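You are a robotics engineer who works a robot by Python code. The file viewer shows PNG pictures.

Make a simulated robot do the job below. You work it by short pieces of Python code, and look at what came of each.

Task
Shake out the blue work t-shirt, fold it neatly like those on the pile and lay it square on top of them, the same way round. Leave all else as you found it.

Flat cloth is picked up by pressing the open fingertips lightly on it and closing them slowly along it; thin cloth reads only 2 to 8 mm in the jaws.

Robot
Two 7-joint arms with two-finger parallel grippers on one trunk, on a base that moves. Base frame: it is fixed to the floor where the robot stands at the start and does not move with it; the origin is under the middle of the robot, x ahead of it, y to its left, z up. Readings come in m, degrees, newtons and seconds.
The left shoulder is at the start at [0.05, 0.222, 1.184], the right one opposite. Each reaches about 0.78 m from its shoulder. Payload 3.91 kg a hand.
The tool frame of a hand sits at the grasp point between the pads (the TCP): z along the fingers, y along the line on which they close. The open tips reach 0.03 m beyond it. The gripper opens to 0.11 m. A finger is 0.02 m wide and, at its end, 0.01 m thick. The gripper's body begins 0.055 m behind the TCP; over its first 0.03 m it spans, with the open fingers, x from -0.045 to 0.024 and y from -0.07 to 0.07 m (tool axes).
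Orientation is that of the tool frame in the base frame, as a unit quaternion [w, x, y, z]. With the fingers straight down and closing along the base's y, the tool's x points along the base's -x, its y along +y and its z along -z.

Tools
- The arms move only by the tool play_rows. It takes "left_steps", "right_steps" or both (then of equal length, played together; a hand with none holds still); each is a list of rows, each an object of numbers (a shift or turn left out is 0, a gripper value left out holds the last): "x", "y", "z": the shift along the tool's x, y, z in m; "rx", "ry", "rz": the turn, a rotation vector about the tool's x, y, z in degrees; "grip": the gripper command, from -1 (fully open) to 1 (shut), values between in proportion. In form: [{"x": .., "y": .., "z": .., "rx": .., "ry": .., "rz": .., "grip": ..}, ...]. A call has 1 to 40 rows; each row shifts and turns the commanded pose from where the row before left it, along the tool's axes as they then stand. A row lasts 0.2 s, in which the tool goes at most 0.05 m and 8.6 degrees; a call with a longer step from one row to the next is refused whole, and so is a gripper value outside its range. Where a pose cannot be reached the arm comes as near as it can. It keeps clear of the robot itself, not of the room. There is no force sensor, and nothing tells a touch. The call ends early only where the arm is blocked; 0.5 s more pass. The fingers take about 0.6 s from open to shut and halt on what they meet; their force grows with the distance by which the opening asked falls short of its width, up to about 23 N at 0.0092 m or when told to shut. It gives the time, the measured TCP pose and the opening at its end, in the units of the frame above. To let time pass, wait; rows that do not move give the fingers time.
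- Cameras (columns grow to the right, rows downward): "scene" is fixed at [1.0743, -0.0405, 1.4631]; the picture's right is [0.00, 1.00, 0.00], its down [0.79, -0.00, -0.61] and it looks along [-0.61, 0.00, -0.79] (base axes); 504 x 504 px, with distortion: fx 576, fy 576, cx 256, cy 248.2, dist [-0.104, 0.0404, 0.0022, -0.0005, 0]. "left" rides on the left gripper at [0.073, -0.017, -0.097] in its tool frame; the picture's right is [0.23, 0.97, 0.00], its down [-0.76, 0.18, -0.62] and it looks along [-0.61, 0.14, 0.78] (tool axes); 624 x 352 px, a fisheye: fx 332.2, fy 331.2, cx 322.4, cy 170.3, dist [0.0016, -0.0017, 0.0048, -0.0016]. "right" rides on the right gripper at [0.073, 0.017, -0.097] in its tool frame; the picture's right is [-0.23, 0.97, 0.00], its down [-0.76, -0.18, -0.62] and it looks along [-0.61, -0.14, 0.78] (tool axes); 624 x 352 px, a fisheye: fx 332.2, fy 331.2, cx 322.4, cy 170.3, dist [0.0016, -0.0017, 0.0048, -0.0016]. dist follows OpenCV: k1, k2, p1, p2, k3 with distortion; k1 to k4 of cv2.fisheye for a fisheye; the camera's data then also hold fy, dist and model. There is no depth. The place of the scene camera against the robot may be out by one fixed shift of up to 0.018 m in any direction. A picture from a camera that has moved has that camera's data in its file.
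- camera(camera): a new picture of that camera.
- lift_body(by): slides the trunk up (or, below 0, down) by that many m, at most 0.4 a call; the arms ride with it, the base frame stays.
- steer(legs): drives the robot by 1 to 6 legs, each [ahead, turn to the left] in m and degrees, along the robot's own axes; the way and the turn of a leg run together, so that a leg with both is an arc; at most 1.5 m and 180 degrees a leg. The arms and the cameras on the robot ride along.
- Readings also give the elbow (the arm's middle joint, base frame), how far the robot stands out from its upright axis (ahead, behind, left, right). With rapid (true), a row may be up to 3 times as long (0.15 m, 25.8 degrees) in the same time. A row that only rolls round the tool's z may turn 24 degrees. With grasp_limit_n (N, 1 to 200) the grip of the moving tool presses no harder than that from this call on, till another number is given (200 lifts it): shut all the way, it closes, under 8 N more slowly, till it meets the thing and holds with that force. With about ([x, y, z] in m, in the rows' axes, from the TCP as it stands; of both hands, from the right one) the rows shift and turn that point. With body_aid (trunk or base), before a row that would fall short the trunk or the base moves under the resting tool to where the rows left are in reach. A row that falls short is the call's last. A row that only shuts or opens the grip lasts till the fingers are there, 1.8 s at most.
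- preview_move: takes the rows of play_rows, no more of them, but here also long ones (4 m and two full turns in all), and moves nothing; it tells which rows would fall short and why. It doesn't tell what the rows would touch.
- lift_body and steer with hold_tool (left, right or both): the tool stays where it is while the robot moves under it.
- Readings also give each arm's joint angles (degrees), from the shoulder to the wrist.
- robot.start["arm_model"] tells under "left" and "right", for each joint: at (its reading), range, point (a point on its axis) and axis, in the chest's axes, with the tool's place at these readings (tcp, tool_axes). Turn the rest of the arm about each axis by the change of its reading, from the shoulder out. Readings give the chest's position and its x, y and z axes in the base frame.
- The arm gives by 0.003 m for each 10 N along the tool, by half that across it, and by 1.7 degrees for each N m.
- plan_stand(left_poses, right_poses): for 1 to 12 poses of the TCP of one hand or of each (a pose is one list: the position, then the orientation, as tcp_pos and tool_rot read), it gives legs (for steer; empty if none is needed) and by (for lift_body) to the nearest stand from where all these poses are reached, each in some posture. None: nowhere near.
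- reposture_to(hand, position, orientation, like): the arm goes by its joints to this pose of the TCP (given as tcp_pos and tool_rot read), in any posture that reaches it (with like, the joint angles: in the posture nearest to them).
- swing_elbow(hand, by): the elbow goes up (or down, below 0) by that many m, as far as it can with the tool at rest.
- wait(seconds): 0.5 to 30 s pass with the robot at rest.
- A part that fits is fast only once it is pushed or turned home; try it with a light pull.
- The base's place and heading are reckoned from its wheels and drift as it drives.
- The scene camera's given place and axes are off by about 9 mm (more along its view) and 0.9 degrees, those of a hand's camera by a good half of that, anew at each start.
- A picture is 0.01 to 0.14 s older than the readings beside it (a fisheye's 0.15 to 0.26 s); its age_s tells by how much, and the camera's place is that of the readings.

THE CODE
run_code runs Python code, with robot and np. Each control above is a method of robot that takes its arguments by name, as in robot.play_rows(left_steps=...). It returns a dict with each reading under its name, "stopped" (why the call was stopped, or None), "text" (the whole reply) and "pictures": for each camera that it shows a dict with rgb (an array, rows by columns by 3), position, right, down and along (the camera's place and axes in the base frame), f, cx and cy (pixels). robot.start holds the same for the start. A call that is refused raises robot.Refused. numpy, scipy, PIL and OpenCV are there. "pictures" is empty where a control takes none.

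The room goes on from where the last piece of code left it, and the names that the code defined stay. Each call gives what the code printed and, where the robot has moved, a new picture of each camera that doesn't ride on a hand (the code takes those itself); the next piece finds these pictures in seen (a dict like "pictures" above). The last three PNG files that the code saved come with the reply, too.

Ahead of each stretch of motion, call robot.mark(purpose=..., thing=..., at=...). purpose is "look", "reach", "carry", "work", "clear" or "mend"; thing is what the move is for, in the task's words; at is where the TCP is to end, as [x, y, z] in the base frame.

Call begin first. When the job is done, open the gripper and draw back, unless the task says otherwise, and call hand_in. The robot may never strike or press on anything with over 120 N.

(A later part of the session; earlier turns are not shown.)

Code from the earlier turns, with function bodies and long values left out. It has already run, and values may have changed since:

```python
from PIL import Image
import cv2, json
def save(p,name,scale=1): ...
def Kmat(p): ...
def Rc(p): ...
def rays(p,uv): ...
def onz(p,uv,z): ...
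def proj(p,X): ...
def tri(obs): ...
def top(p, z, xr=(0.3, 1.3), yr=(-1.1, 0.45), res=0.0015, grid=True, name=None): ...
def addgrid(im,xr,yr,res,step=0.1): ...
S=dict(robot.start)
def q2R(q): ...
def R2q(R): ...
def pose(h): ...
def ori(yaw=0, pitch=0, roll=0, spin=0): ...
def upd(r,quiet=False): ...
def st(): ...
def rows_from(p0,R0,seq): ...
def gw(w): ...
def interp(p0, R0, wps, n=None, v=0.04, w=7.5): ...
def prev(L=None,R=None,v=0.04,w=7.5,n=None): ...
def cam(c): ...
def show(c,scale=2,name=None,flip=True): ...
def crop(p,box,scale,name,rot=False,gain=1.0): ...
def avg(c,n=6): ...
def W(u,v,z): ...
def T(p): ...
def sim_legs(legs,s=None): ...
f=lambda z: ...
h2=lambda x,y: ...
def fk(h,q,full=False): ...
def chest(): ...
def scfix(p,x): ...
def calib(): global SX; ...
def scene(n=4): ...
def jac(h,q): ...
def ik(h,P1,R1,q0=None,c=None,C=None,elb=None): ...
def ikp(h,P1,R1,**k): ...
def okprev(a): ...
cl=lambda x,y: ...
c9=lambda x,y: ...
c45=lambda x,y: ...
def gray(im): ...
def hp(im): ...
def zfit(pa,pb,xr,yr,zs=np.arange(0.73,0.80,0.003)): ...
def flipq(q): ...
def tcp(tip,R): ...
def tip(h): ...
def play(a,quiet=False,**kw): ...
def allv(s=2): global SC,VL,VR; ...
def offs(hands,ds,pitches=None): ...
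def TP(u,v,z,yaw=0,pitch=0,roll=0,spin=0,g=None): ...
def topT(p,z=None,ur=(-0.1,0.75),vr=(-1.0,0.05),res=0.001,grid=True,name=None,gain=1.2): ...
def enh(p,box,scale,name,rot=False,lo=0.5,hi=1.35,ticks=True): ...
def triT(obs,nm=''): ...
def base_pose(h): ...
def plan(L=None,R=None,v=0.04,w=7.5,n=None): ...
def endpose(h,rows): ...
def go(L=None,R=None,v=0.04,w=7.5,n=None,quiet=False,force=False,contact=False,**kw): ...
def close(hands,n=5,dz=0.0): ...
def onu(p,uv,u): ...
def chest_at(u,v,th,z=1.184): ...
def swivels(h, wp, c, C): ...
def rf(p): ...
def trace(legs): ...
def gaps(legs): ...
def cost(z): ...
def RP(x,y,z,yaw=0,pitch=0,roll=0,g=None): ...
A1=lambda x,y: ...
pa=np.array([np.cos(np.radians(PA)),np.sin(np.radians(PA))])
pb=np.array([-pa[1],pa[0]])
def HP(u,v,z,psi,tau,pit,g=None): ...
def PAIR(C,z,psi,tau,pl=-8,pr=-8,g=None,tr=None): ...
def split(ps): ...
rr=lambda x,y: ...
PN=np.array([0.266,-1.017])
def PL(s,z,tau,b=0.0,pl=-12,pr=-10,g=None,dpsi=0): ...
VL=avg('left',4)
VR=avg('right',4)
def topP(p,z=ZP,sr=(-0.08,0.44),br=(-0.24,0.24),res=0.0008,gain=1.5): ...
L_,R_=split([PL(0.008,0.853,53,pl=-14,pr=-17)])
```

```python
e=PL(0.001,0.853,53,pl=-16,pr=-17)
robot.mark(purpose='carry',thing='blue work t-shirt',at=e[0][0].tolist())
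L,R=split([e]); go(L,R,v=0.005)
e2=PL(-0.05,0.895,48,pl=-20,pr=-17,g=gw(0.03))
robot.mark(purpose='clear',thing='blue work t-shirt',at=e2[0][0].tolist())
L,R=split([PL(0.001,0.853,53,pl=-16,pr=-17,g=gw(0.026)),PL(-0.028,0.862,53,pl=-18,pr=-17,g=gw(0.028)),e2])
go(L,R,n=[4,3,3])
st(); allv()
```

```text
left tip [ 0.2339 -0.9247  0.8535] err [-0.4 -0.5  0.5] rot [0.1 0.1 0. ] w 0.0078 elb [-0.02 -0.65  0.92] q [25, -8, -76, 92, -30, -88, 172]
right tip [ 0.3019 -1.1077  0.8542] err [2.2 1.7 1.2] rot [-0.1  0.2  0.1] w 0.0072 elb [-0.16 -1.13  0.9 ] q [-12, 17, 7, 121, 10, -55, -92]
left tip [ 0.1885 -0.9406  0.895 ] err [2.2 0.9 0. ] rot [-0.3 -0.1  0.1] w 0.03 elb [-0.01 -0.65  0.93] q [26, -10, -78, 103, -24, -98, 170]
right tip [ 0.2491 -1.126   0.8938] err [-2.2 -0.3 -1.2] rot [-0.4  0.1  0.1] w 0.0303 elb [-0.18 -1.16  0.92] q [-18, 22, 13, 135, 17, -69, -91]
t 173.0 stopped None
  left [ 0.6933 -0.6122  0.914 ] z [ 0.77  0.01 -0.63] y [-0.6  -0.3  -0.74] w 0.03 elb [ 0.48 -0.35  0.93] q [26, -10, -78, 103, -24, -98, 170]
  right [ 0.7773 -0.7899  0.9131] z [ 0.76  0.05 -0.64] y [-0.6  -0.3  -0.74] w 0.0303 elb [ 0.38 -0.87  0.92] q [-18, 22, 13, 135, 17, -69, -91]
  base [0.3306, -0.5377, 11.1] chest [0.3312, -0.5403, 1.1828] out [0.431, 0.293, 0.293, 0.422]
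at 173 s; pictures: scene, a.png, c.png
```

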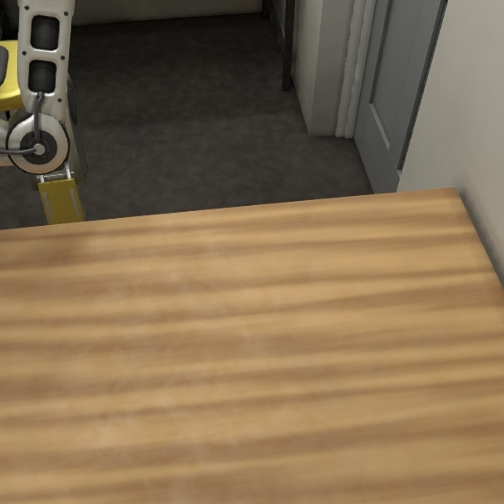

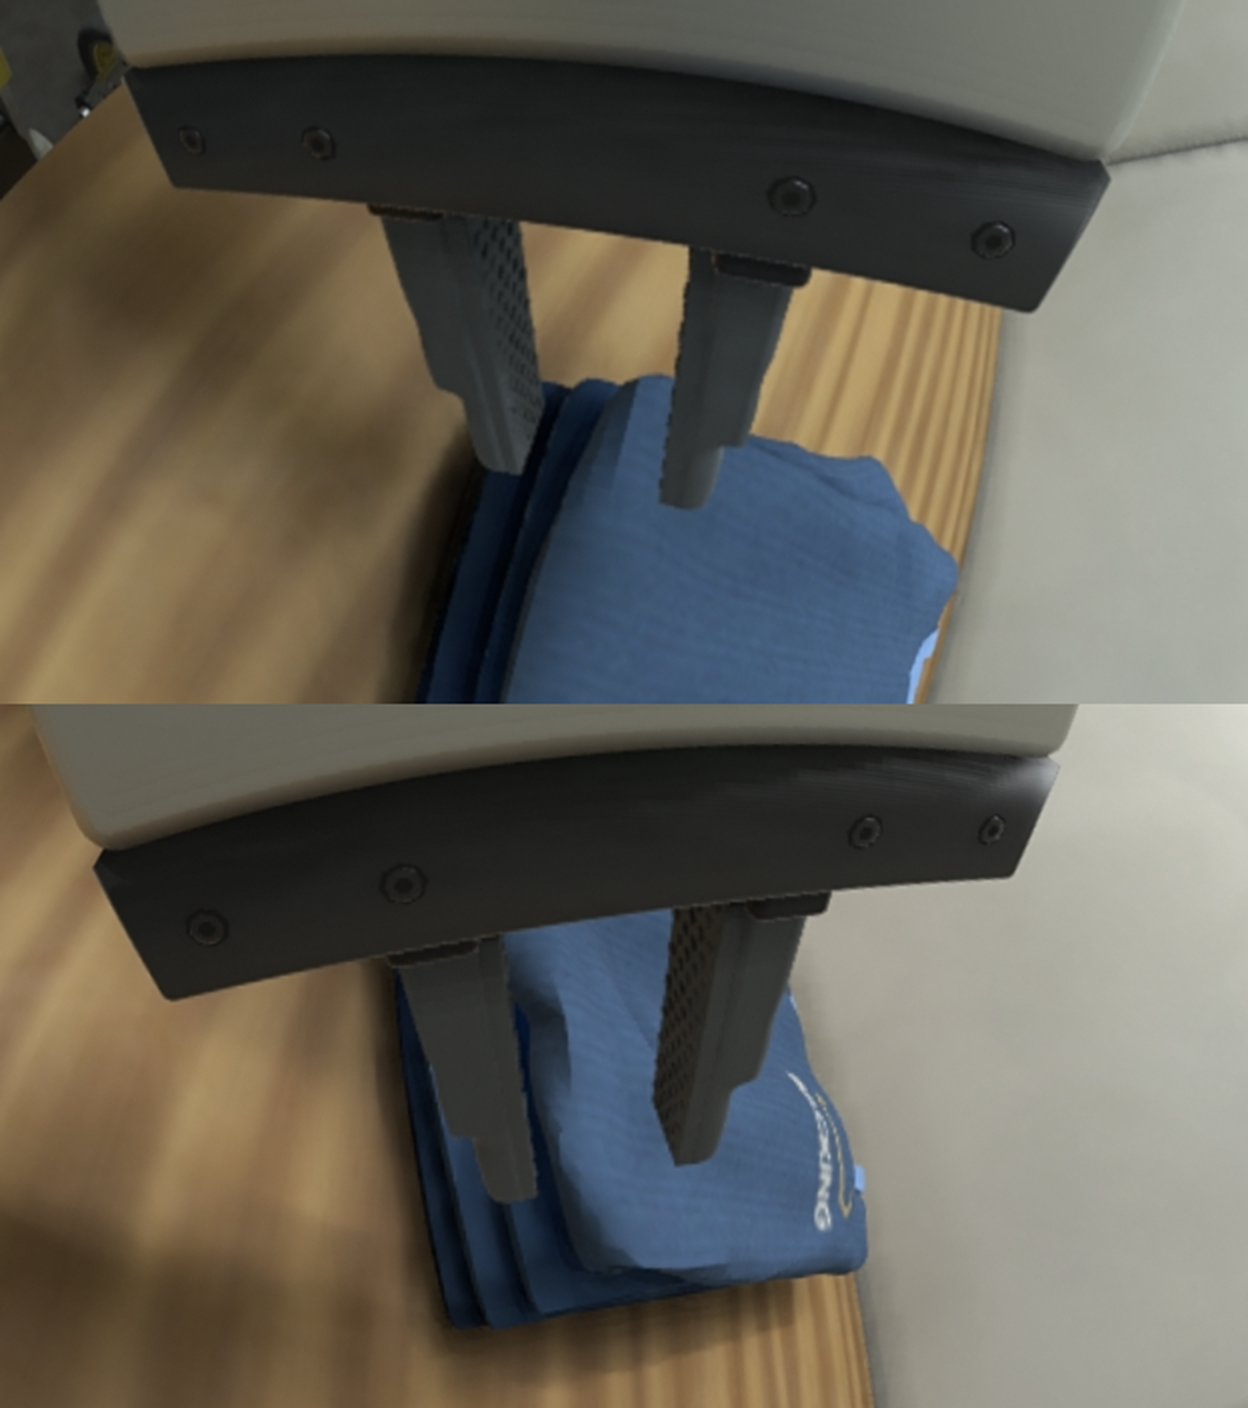

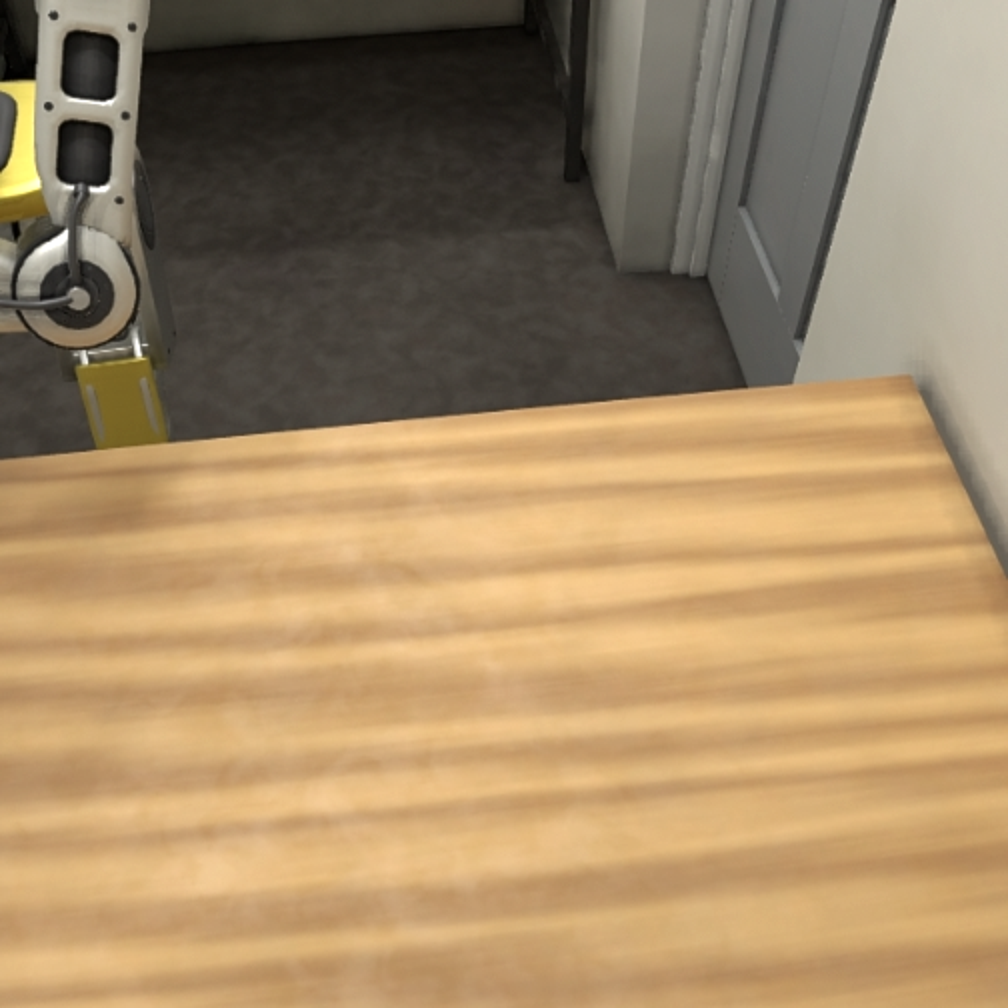

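```python
def camview(wp,h):
    P,R,_=wp; M=R.as_matrix(); sg=-1 if h=='left' else 1
    return T(P+M@np.array([0.073,0.017*sg,-0.097]))
for c in [(0.27,-0.93,1.10,5,8),(0.27,-0.93,1.12,10,12),(0.30,-0.90,1.14,0,5),(0.30,-0.92,1.14,15,5)]:
    e=TP(*c,g=gw(0.06))
    print(c,camview(e,'left').round(3))
    prev([e],None,v=0.04,w=8)
```

```text
(0.27, -0.93, 1.1, 5, 8) [ 0.182 -0.955  1.216]
13 rows: every row is in reach
(0.27, -0.93, 1.12, 10, 12) [ 0.177 -0.964  1.229]
13 rows: every row is in reach
(0.3, -0.9, 1.14, 0, 5) [ 0.216 -0.917  1.26 ]
14 rows: every row is in reach
(0.3, -0.92, 1.14, 15, 5) [ 0.223 -0.958  1.26 ]
12 rows: every row is in reach
at 173 s; pictures: scene
```

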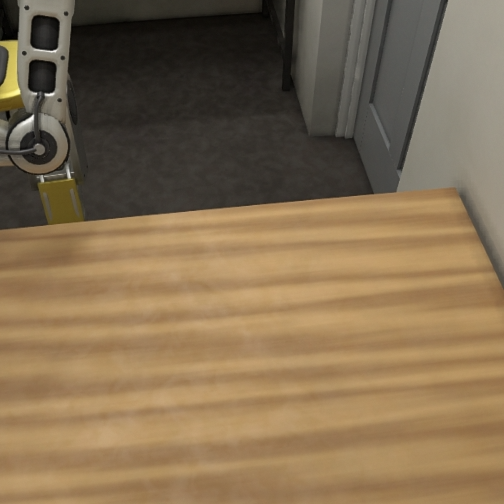

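```python
def simcam(wp,h):
    P,R,_=wp; M=R.as_matrix(); sg=-1 if h=='left' else 1
    p=dict(VL if h=='left' else VR)
    P0,R0=pose(h); D=M@R0.as_matrix().T
    p['position']=P+D@(np.array(p['position'])-P0)
    for k in ('right','down','along'): p[k]=D@np.array(p[k])
    return p
corn=np.array([W(*(PN+s*pa+b*pb),z) for s,b,z in [(-.015,.14,.84),(-.015,-.14,.84),(.35,.14,.86),(.35,-.14,.86)]])
for c in [(0.22,-0.95,1.14,15,2),(0.22,-0.93,1.14,10,0),(0.24,-0.93,1.14,10,-2),(0.22,-0.93,1.16,15,3),(0.2,-0.95,1.16,15,5)]:
    e=TP(*c,g=gw(0.09))
    print(c,camview(e,'left').round(3),proj(simcam(e,'left'),corn).round(0).tolist())
    prev([e],None,v=0.04,w=8)
```

```text
(0.22, -0.95, 1.14, 15, 2) [ 0.15  -0.986  1.264] [[371.0, 10.0], [159.0, -9.0], [325.0, 216.0], [176.0, 197.0]]
13 rows: every row is in reach
(0.22, -0.93, 1.14, 10, 0) [ 0.151 -0.959  1.267] [[355.0, 7.0], [147.0, 9.0], [332.0, 221.0], [182.0, 212.0]]
13 rows: every row is in reach
(0.24, -0.93, 1.14, 10, -2) [ 0.175 -0.959  1.269] [[360.0, 1.0], [149.0, 3.0], [335.0, 223.0], [182.0, 214.0]]
13 rows: every row is in reach
(0.22, -0.93, 1.16, 15, 3) [ 0.148 -0.967  1.283] [[357.0, -4.0], [153.0, -20.0], [316.0, 201.0], [171.0, 182.0]]
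13 rows: every row is in reach
(0.2, -0.95, 1.16, 15, 5) [ 0.123 -0.988  1.28 ] [[364.0, 8.0], [162.0, -10.0], [322.0, 202.0], [181.0, 183.0]]
12 rows: every row is in reach
at 173 s; pictures: scene
```

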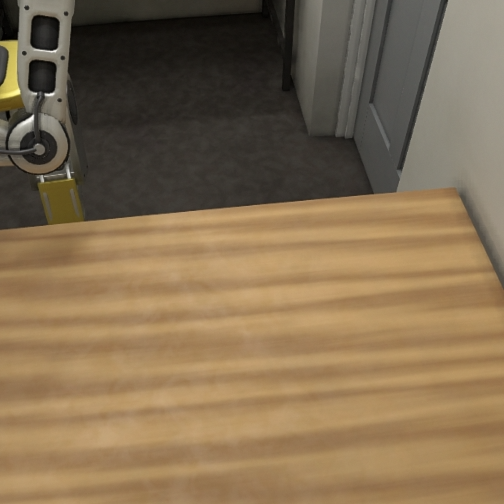

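```python
for c in [(0.21,-0.99,1.14,8,0,-4),(0.21,-0.96,1.14,5,0,-8),(0.20,-0.94,1.14,5,0,-10),(0.21,-0.93,1.12,0,0,-10)]:
    e=TP(*c,g=-1)
    print(c,camview(e,'left').round(3),proj(simcam(e,'left'),corn).round(0).tolist())
    prev([e],None,v=0.04,w=8); ikp('left',e[0],e[1])
```

```text
(0.21, -0.99, 1.14, 8, 0, -4) [ 0.139 -1.008  1.268] [[410.0, 37.0], [201.0, 30.0], [377.0, 238.0], [229.0, 227.0]]
13 rows: every row is in reach
left [ 0.744 -0.656  1.17 ] err 0.0mm 0.0deg [115, -23, -85, 49, 112, -97, 79] elbow [ 0.6 -0.4  1.3] v -0.71
(0.21, -0.96, 1.14, 5, 0, -8) [ 0.137 -0.966  1.268] [[406.0, 30.0], [202.0, 32.0], [383.0, 240.0], [236.0, 226.0]]
13 rows: every row is in reach
left [ 0.739 -0.624  1.17 ] err 0.0mm 0.0deg [112, -12, -82, 64, 110, -94, 81] elbow [ 0.61 -0.34  1.29] v -0.66
(0.2, -0.94, 1.14, 5, 0, -10) [ 0.127 -0.941  1.268] [[397.0, 34.0], [197.0, 35.0], [376.0, 243.0], [232.0, 226.0]]
13 rows: every row is in reach
left [ 0.727 -0.605  1.17 ] err 0.0mm 0.0deg [111, -6, -81, 73, 110, -92, 85] elbow [ 0.62 -0.31  1.29] v -0.63
(0.21, -0.93, 1.12, 0, 0, -10) [ 0.137 -0.925  1.248] [[394.0, 24.0], [189.0, 44.0], [391.0, 247.0], [242.0, 238.0]]
14 rows: every row is in reach
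left [ 0.736 -0.594  1.15 ] err 0.0mm 0.0deg [106, -5, -79, 75, 105, -93, 79] elbow [ 0.62 -0.3   1.27] v -0.62
at 173 s; pictures: scene
```

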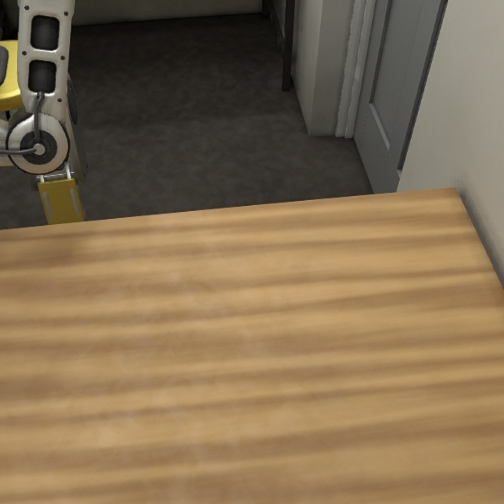

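```python
e=TP(0.20,-0.95,1.13,6,2,-11,g=-1)
robot.mark(purpose='clear',thing='blue work t-shirt',at=e[0].tolist())
go([e],None,v=0.04,w=8)
st(); VL=avg('left',4); 
from PIL import Image
Image.fromarray(cv2.resize(np.clip(VL['rgb'].astype(float)*1.3,0,255).astype(np.uint8)[::-1,::-1],None,fx=2.5,fy=2.5,interpolation=cv2.INTER_CUBIC)).save('a.png')
Image.fromarray(topP(VL,z=0.85)).save('b.png')
```

```text
left tip [ 0.1995 -0.9491  1.128 ] err [-0.6  0.8 -2. ] rot [-0.1  0.3  0. ] w 0.1097 elb [ 0.14 -0.67  1.2 ] q [91, -14, -58, 75, 80, -110, 88]
t 176.1 stopped None
  left [ 0.7263 -0.6137  1.1574] z [ 0.07 -0.18 -0.98] y [-0.22  0.96 -0.19] w 0.1097 elb [ 0.63 -0.35  1.2 ] q [91, -14, -58, 75, 80, -110, 88]
  right [ 0.7778 -0.7906  0.9128] z [ 0.76  0.05 -0.64] y [-0.6  -0.3  -0.74] w 0.0303 elb [ 0.38 -0.87  0.92] q [-18, 22, 13, 135, 17, -69, -92]
  base [0.3306, -0.5377, 11.1] chest [0.3314, -0.5404, 1.1833] out [0.43, 0.293, 0.293, 0.422]
at 176 s; pictures: scene, a.png, b.png
```

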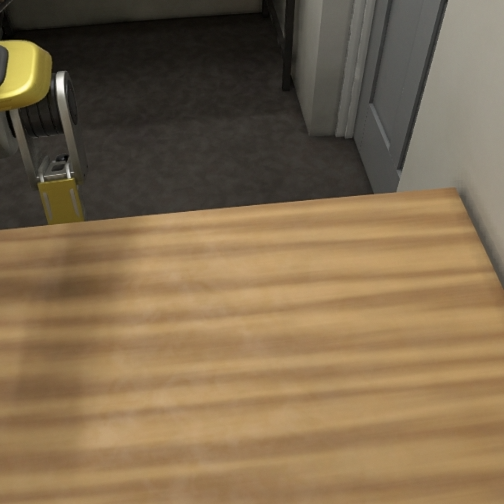

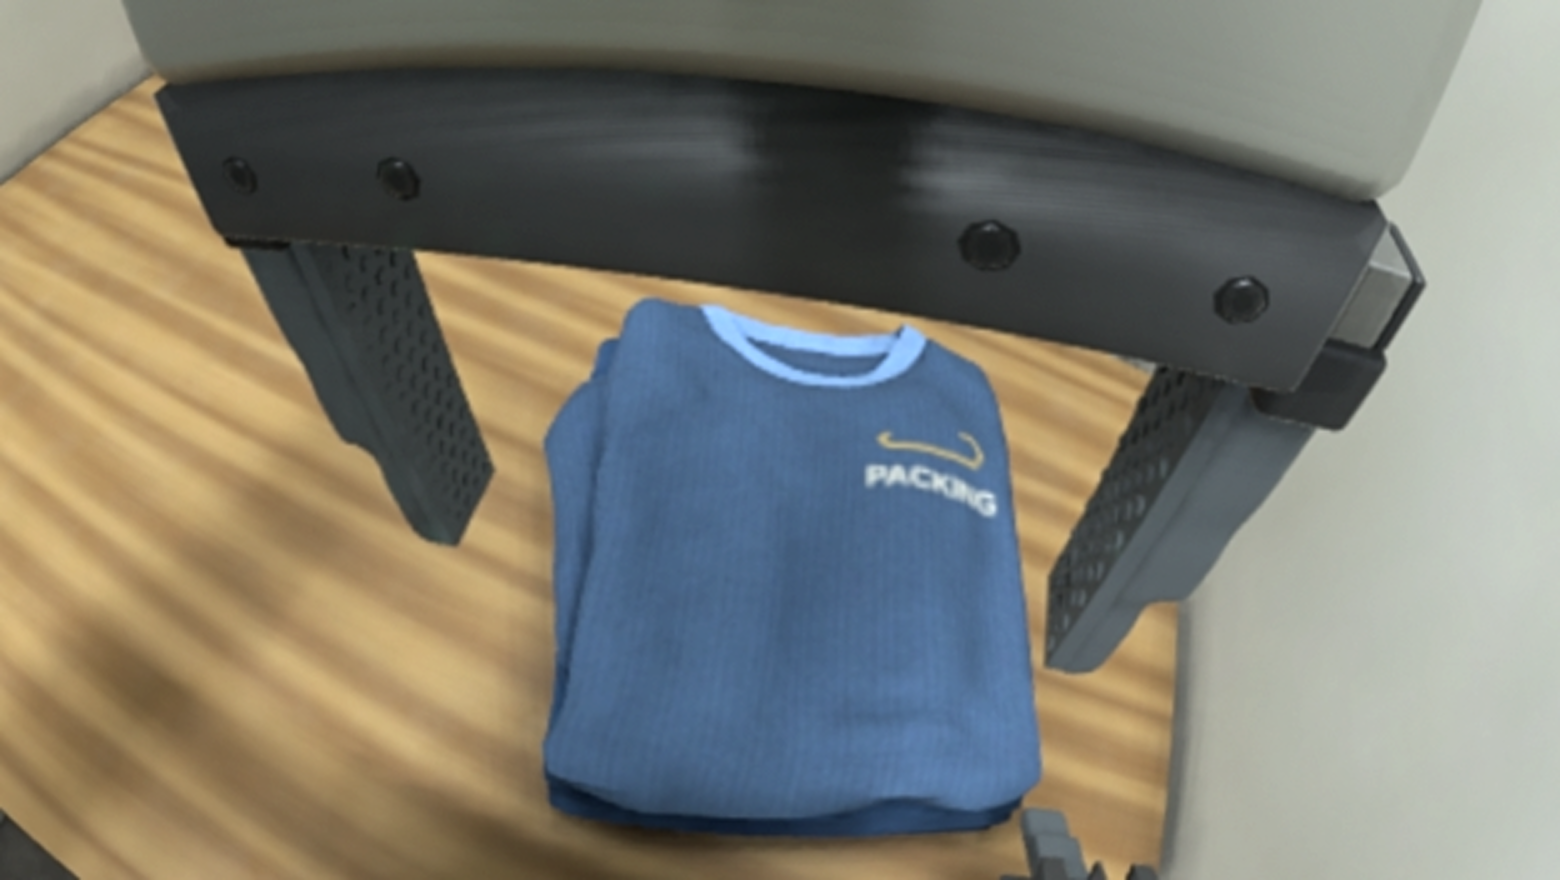

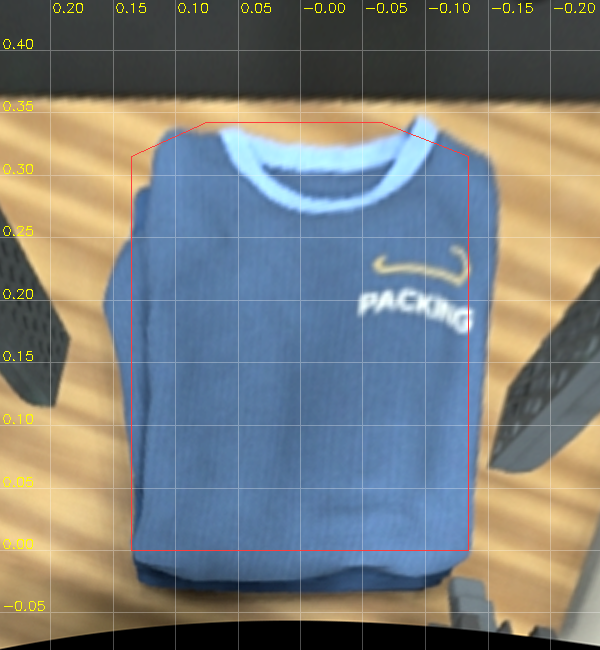

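```python
VR=avg('right',4)
def big(p,x0,x1,y0,y1,k,g=1.4,name='a.png'):
    im=np.clip(p['rgb'].astype(float)*g,0,255).astype(np.uint8)[y0:y1,x0:x1]
    im=cv2.resize(im,None,fx=k,fy=k,interpolation=cv2.INTER_CUBIC)
    for x in range((x0//20+1)*20,x1,20):
        cv2.line(im,(int((x-x0+.5)*k),0),(int((x-x0+.5)*k),8),(255,255,0),1); cv2.putText(im,str(x),(int((x-x0)*k)-10,22),0,0.45,(255,255,0),1)
    for y in range((y0//20+1)*20,y1,20):
        cv2.line(im,(0,int((y-y0+.5)*k)),(8,int((y-y0+.5)*k)),(255,255,0),1); cv2.putText(im,str(y),(10,int((y-y0+.5)*k)+4),0,0.45,(255,255,0),1)
    Image.fromarray(im).save(name)
big(VL,185,425,0,250,5,name='a.png'); big(VR,160,440,10,260,4.5,name='b.png')
```

```text
at 176 s; pictures: a.png, b.png
```

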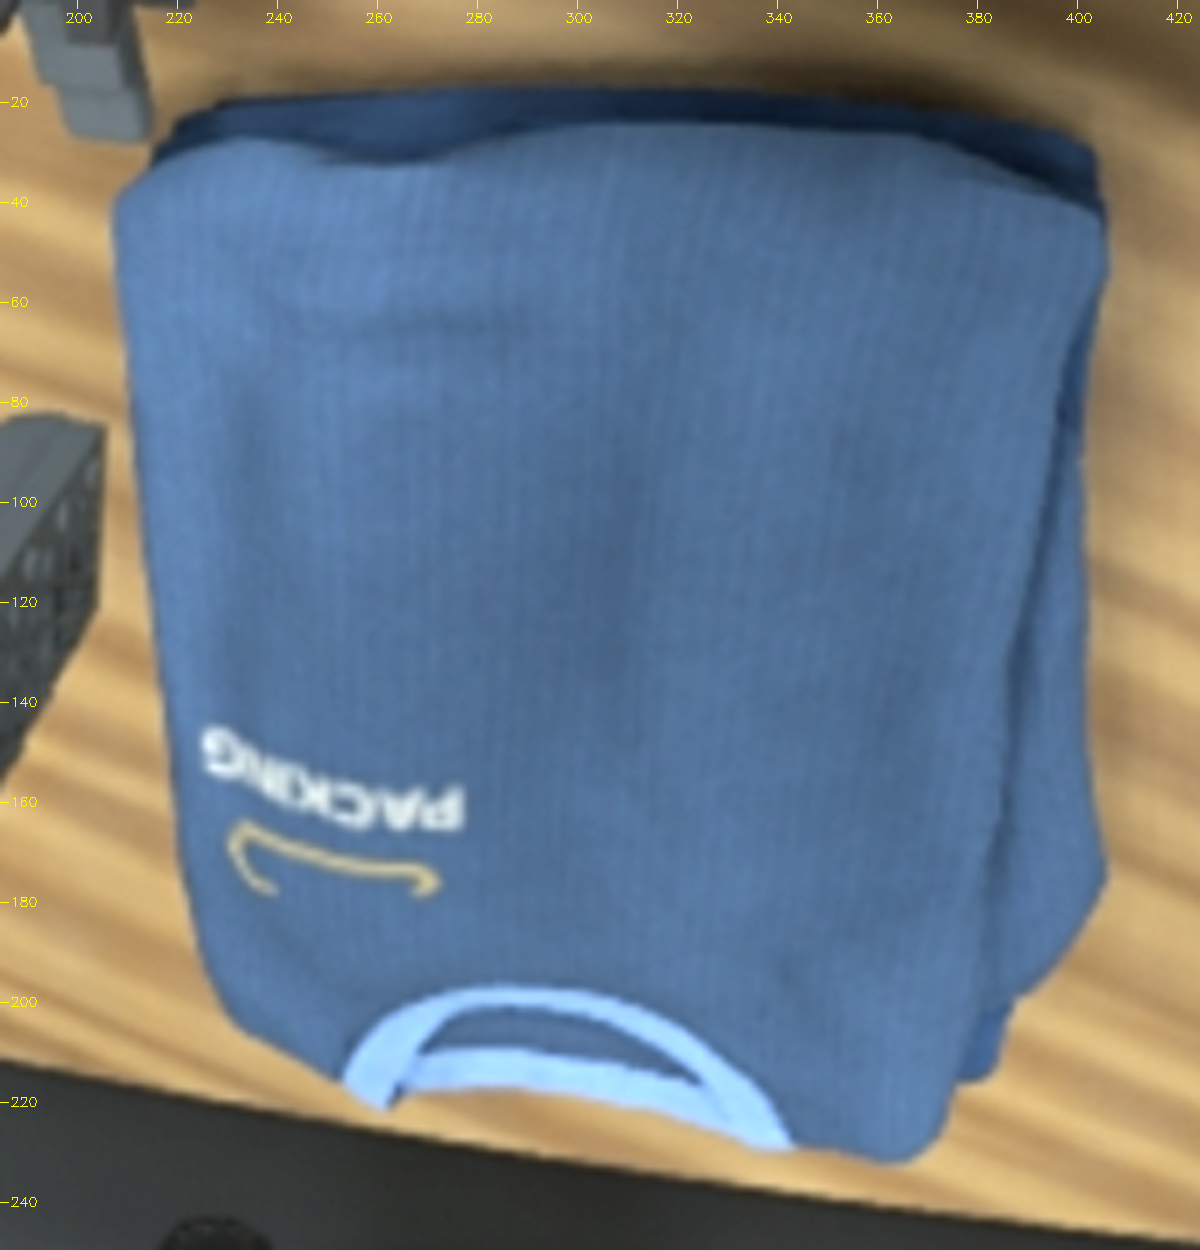

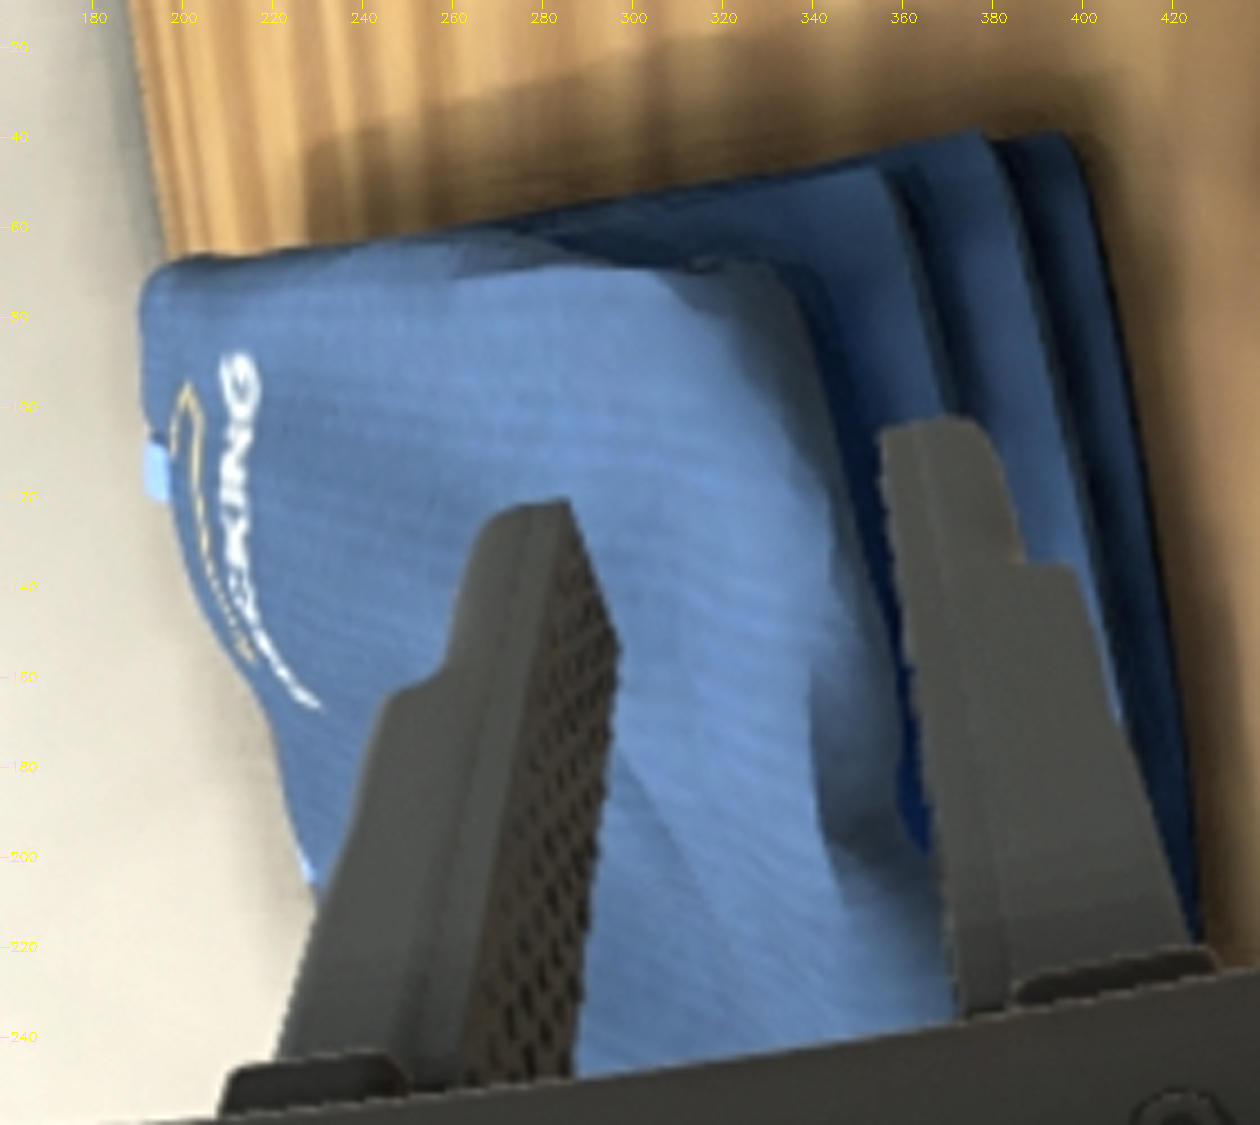

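```python
def PF(t): 
    d=np.array(t[:2])-PN; return np.array([d@pa,d@pb,t[2]])
for nm,l,r in [('G end',(225,150),(212,88)),('P start',(277,158),(230,167)),('swoosh',(231,168),(201,95)),('collar R',(261,221),(192,114)),('collar L',(342,229),(228,203)),('nearR corner',(208,40),(325,69))]:
    X,e=tri([(VL,l),(VR,r)]); print(nm,PF(T(X)).round(3),e)
print('camL',PF(T(np.array(VL['position']))).round(3),'camR',PF(T(np.array(VR['position']))).round(3))
```

```text
G end [ 0.17  -0.123  0.866] [array([ 2.7, -1.5]), array([-3.9, -2.3])]
P start [ 0.171 -0.034  0.872] [array([ 2.1, -1.5]), array([-3.1, -1.7])]
swoosh [ 0.203 -0.118  0.869] [array([ 2.2, -1.2]), array([-3.1, -1.8])]
collar R [ 0.339 -0.089  0.852] [array([ 2.2, -1.2]), array([-2.6, -1.5])]
collar L [0.334 0.067 0.845] [array([ 2.7, -2.1]), array([-3.3, -1.8])]
nearR corner [-0.01  -0.122  0.858] [array([ 3.7, -3. ]), array([-9.4, -5.4])]
camL [-0.115  0.111  1.256] camR [-0.169 -0.13   0.977]
at 176 s; pictures: none, as the robot has not moved
```

```python
pts={'nearR':((208,40),.855),'near1':((235,27),.858),'near2':((265,32),.858),'near3':((310,24),.855),'near4':((365,26),.852),'nearL':((405,43),.85),
'lowL1':((401,100),.84),'lowL2':((402,150),.838),'lowLtip':((406,174),.838),'lowL3':((392,197),.836),'topL1':((393,100),.856),'topL2':((384,160),.858),'topL3':((376,212),.85),'shL':((368,231),.845),
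'colL':((342,229),.845),'colR':((261,221),.852),'shR':((231,203),.852),'R1':((221,175),.858),'R2':((215,120),.858),'R3':((210,75),.858),
'pile farL':((383,214),.828),'pile nearL':((403,30),.80),'pile nearR':((222,23),.80)}
out={}
for k,(uv,z) in pts.items():
    X=onz(VL,np.array([uv],float),z)[0]; out[k]=PF(T(X)); print(k,out[k].round(3))
P=np.array([v[:2] for k,v in out.items() if not k.startswith('pile')],np.float32)
print(cv2.minAreaRect(P), cv2.contourArea(cv2.convexHull(P)))
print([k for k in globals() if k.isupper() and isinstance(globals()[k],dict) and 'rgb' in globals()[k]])
```

```text
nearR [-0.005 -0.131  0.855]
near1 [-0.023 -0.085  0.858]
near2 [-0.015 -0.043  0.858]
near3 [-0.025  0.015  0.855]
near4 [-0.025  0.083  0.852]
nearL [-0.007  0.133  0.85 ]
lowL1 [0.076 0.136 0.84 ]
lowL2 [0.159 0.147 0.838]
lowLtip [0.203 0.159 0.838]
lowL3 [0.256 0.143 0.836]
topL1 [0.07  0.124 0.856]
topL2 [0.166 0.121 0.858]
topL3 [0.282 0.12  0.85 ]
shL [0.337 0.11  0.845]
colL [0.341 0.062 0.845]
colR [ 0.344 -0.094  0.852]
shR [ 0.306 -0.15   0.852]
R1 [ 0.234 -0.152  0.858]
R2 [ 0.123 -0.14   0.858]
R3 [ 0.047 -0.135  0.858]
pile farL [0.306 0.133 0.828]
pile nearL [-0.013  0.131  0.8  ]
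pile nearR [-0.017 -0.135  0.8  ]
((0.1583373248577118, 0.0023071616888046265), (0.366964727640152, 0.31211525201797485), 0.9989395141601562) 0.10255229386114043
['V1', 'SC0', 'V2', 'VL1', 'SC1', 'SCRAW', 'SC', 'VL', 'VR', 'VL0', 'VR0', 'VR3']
at 176 s; pictures: none, as the robot has not moved
```

```python
VL=avg('left',8)
enh(VL,(330,10,430,245),6,'a.png',rot=True,lo=0.65,hi=1.25)
enh(VL,(195,10,420,245),5,'b.png',rot=True,lo=0.7,hi=1.3)
```

```text
Traceback (most recent call last):
  File "code83", line 1, in <module>
    VL=avg('left',8)
  File "code5", line 7, in avg
    ps=[cam(c) for i in range(n)]
        ~~~^^^
  File "code3", line 62, in cam
    p=robot.camera(camera=c)['pictures'][c]; P[c]=p; return p
                                             ~^^^
IndexError: only integers, slices (`:`), ellipsis (`...`), numpy.newaxis (`None`) and integer or boolean arrays are valid indices
at 176 s; pictures: none, as the robot has not moved
```

```python
OUTL=P; P={}
VL=avg('left',8)
enh(VL,(330,10,430,245),6,'a.png',rot=True,lo=0.65,hi=1.25)
enh(VL,(195,10,420,245),5,'b.png',rot=True,lo=0.7,hi=1.3)
```

```text
at 176 s; pictures: a.png, b.png
```

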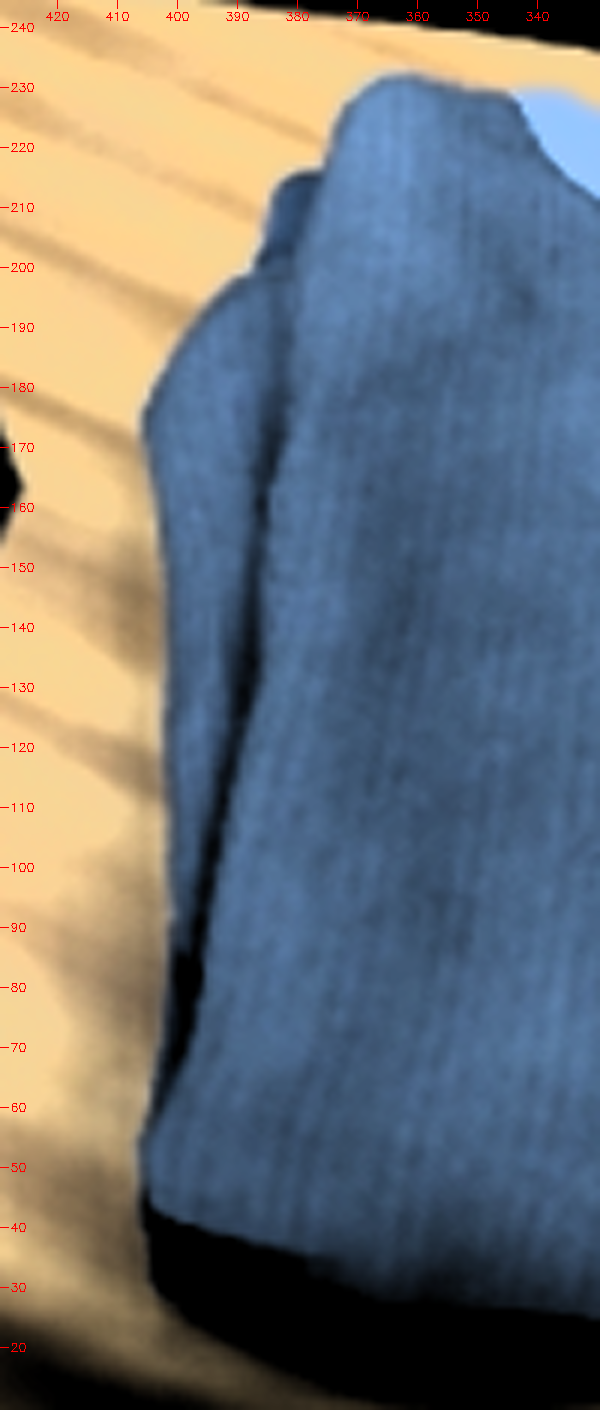

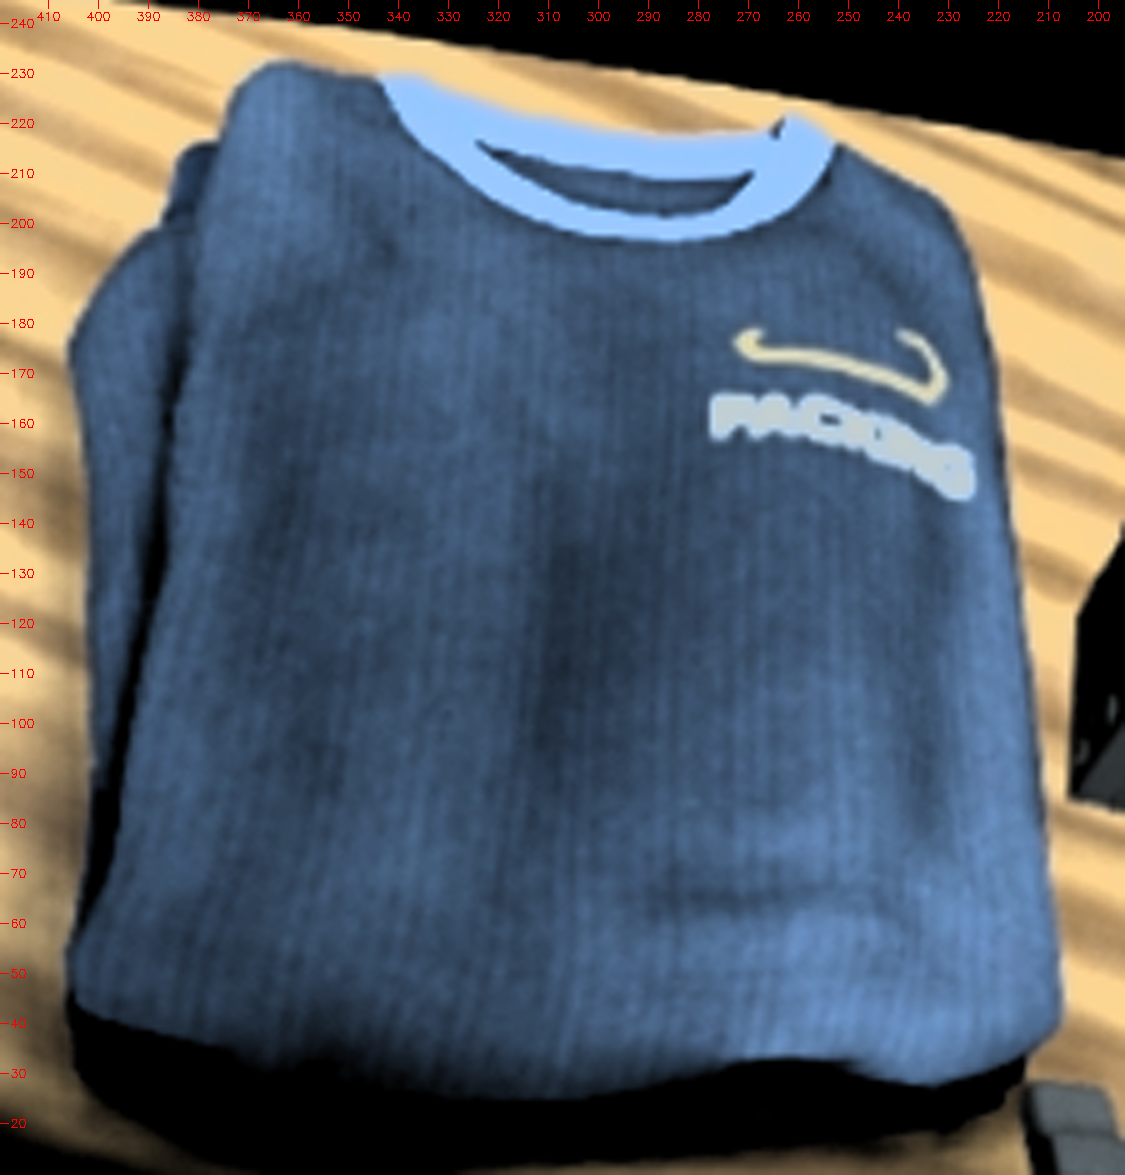

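```python
VTOP=VL
def LP(s,b,z,pitch=25,roll=0,yaw=19.4,g=None): return TP(*(PN+s*pa+b*pb),z,yaw,pitch,roll,g=g)
a=LP(0.14,0.19,0.96,20,-3,g=gw(0.03)); b=LP(0.205,0.19,0.865,25,0,g=gw(0.004))
prev([a,b,LP(0.205,0.185,0.82),LP(0.205,0.148,0.82),LP(0.205,0.135,0.836)],None,v=0.04)
robot.mark(purpose='reach',thing='blue work t-shirt',at=b[0].tolist())
go([a,b],None,v=0.04)
VL=avg('left',4)
big(VL,140,500,0,260,3.5,name='a.png')
im=np.array(Image.open('a.png')); Image.fromarray(im[::-1,::-1]).save('b.png')
```

```text
14 rows: every row is in reach
left tip [ 0.3975 -0.7697  0.8687] err [1.3 0.1 3.7] rot [ 0.2 -0.1  0.1] w 0.0042 elb [ 0.14 -0.57  1.12] q [77, 5, -93, 65, 55, -76, 82]
at 179 s; pictures: scene, a.png, b.png
```

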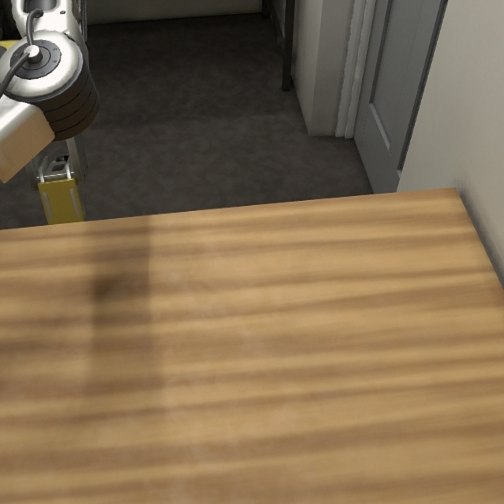

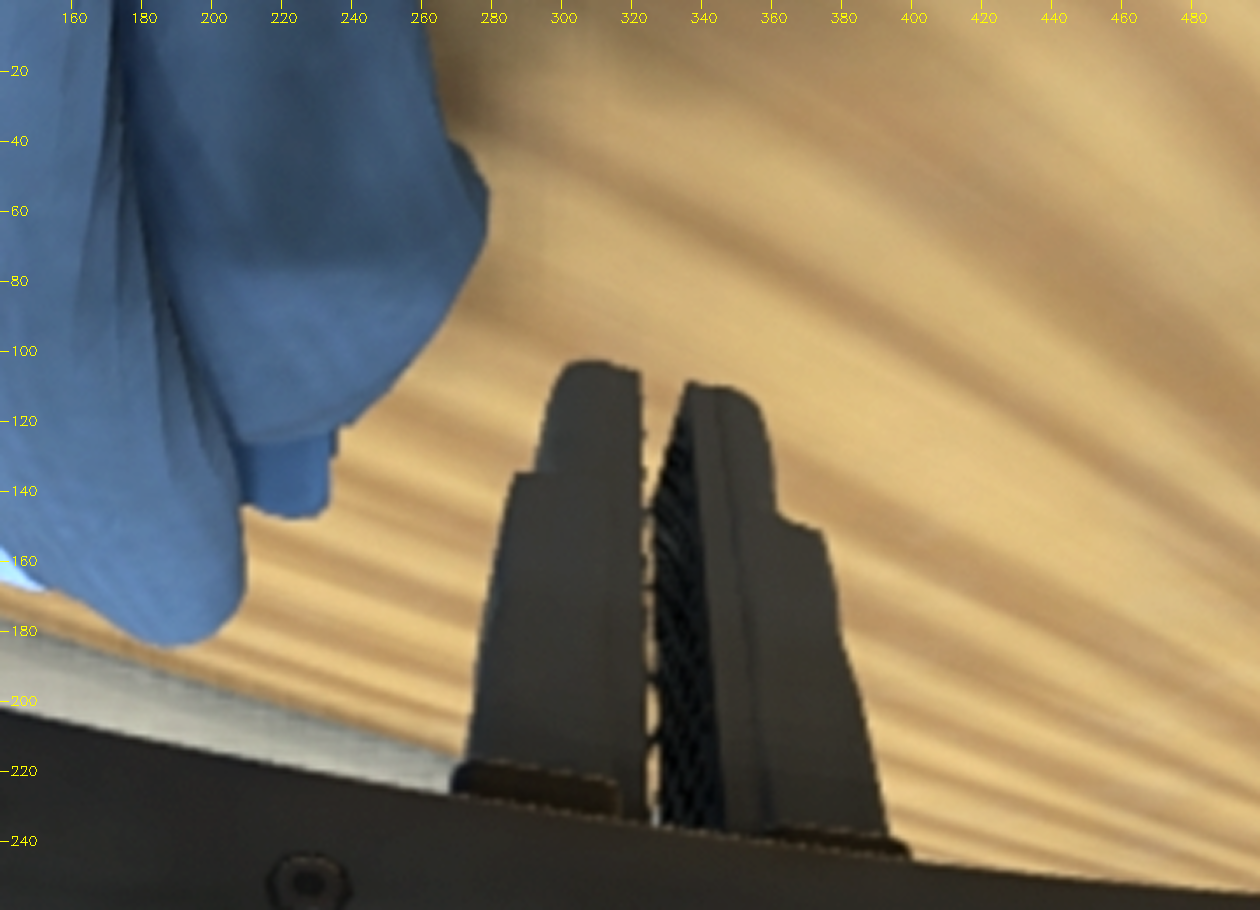

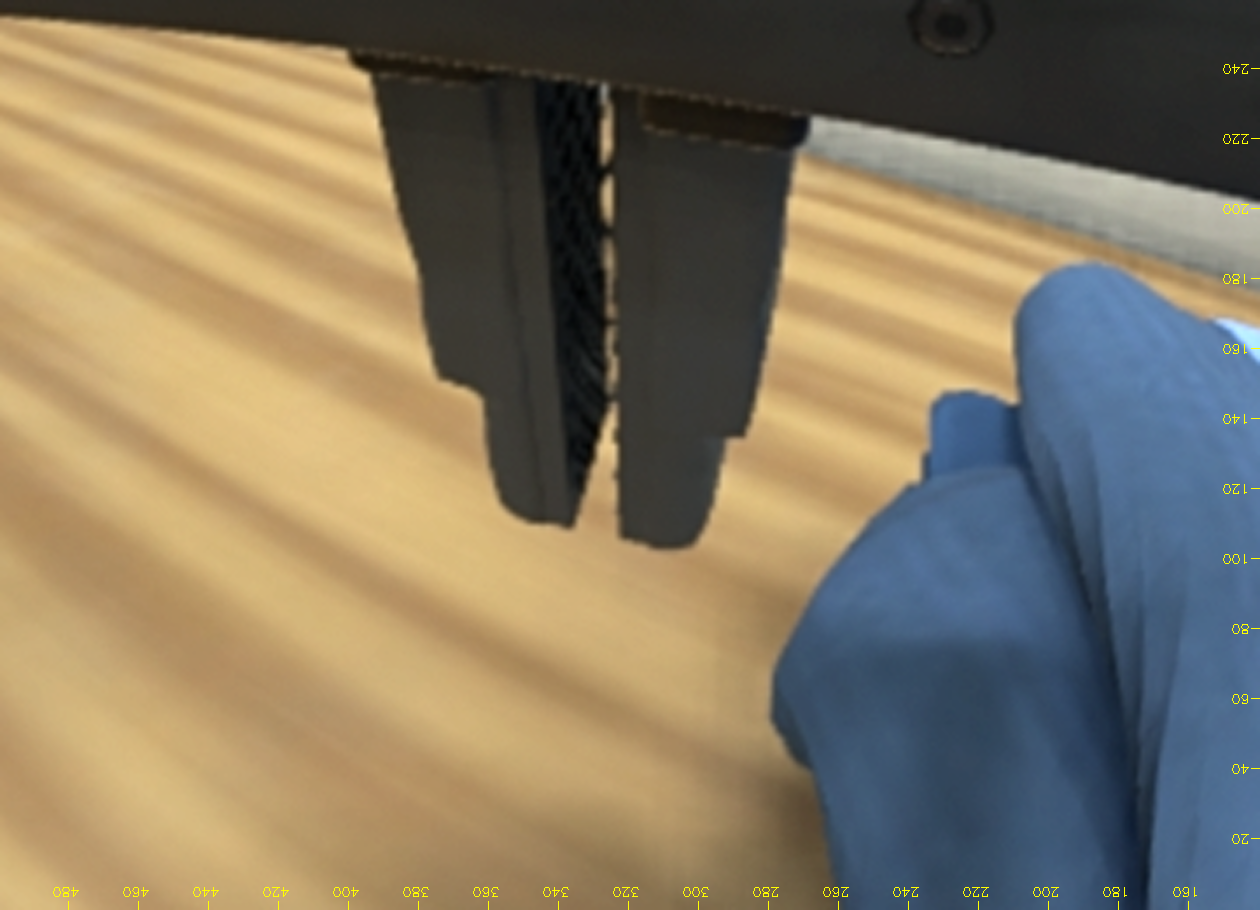

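```python
for nm,l,r in [('lowLtip',(406,175),(279,58)),('low/pile junction',(388,199),(238,121)),('pile far corner',(383,214),(230,145)),('shoulder',(366,231),(194,183))]:
    X,e=tri([(VTOP,l),(VL,r)]); print(nm,PF(T(X)).round(3),np.round(e,1).tolist())
for z in (0.825,0.835,0.845):
    print(z,[PF(T(onz(VL,np.array([uv],float),z)[0]))[:2].round(3).tolist() for uv in [(261,2),(268,40),(279,58),(262,97),(238,121),(233,140)]])
allv()
```

```text
lowLtip [0.222 0.162 0.816] [[0.2, 0.3], [-0.5, -0.8]]
low/pile junction [0.267 0.14  0.833] [[1.6, 1.4], [-3.8, -3.7]]
pile far corner [0.303 0.135 0.833] [[0.9, 0.7], [-2.1, -1.9]]
shoulder [0.325 0.109 0.859] [[1.4, 1.2], [-3.1, -2.7]]
0.825 [[0.179, 0.151], [0.202, 0.157], [0.213, 0.164], [0.25, 0.157], [0.283, 0.141], [0.311, 0.136]]
0.835 [[0.171, 0.153], [0.193, 0.158], [0.203, 0.164], [0.237, 0.158], [0.267, 0.143], [0.293, 0.139]]
0.845 [[0.164, 0.155], [0.183, 0.159], [0.193, 0.165], [0.224, 0.159], [0.251, 0.146], [0.275, 0.142]]
at 179 s; pictures: a.png, c.png
```

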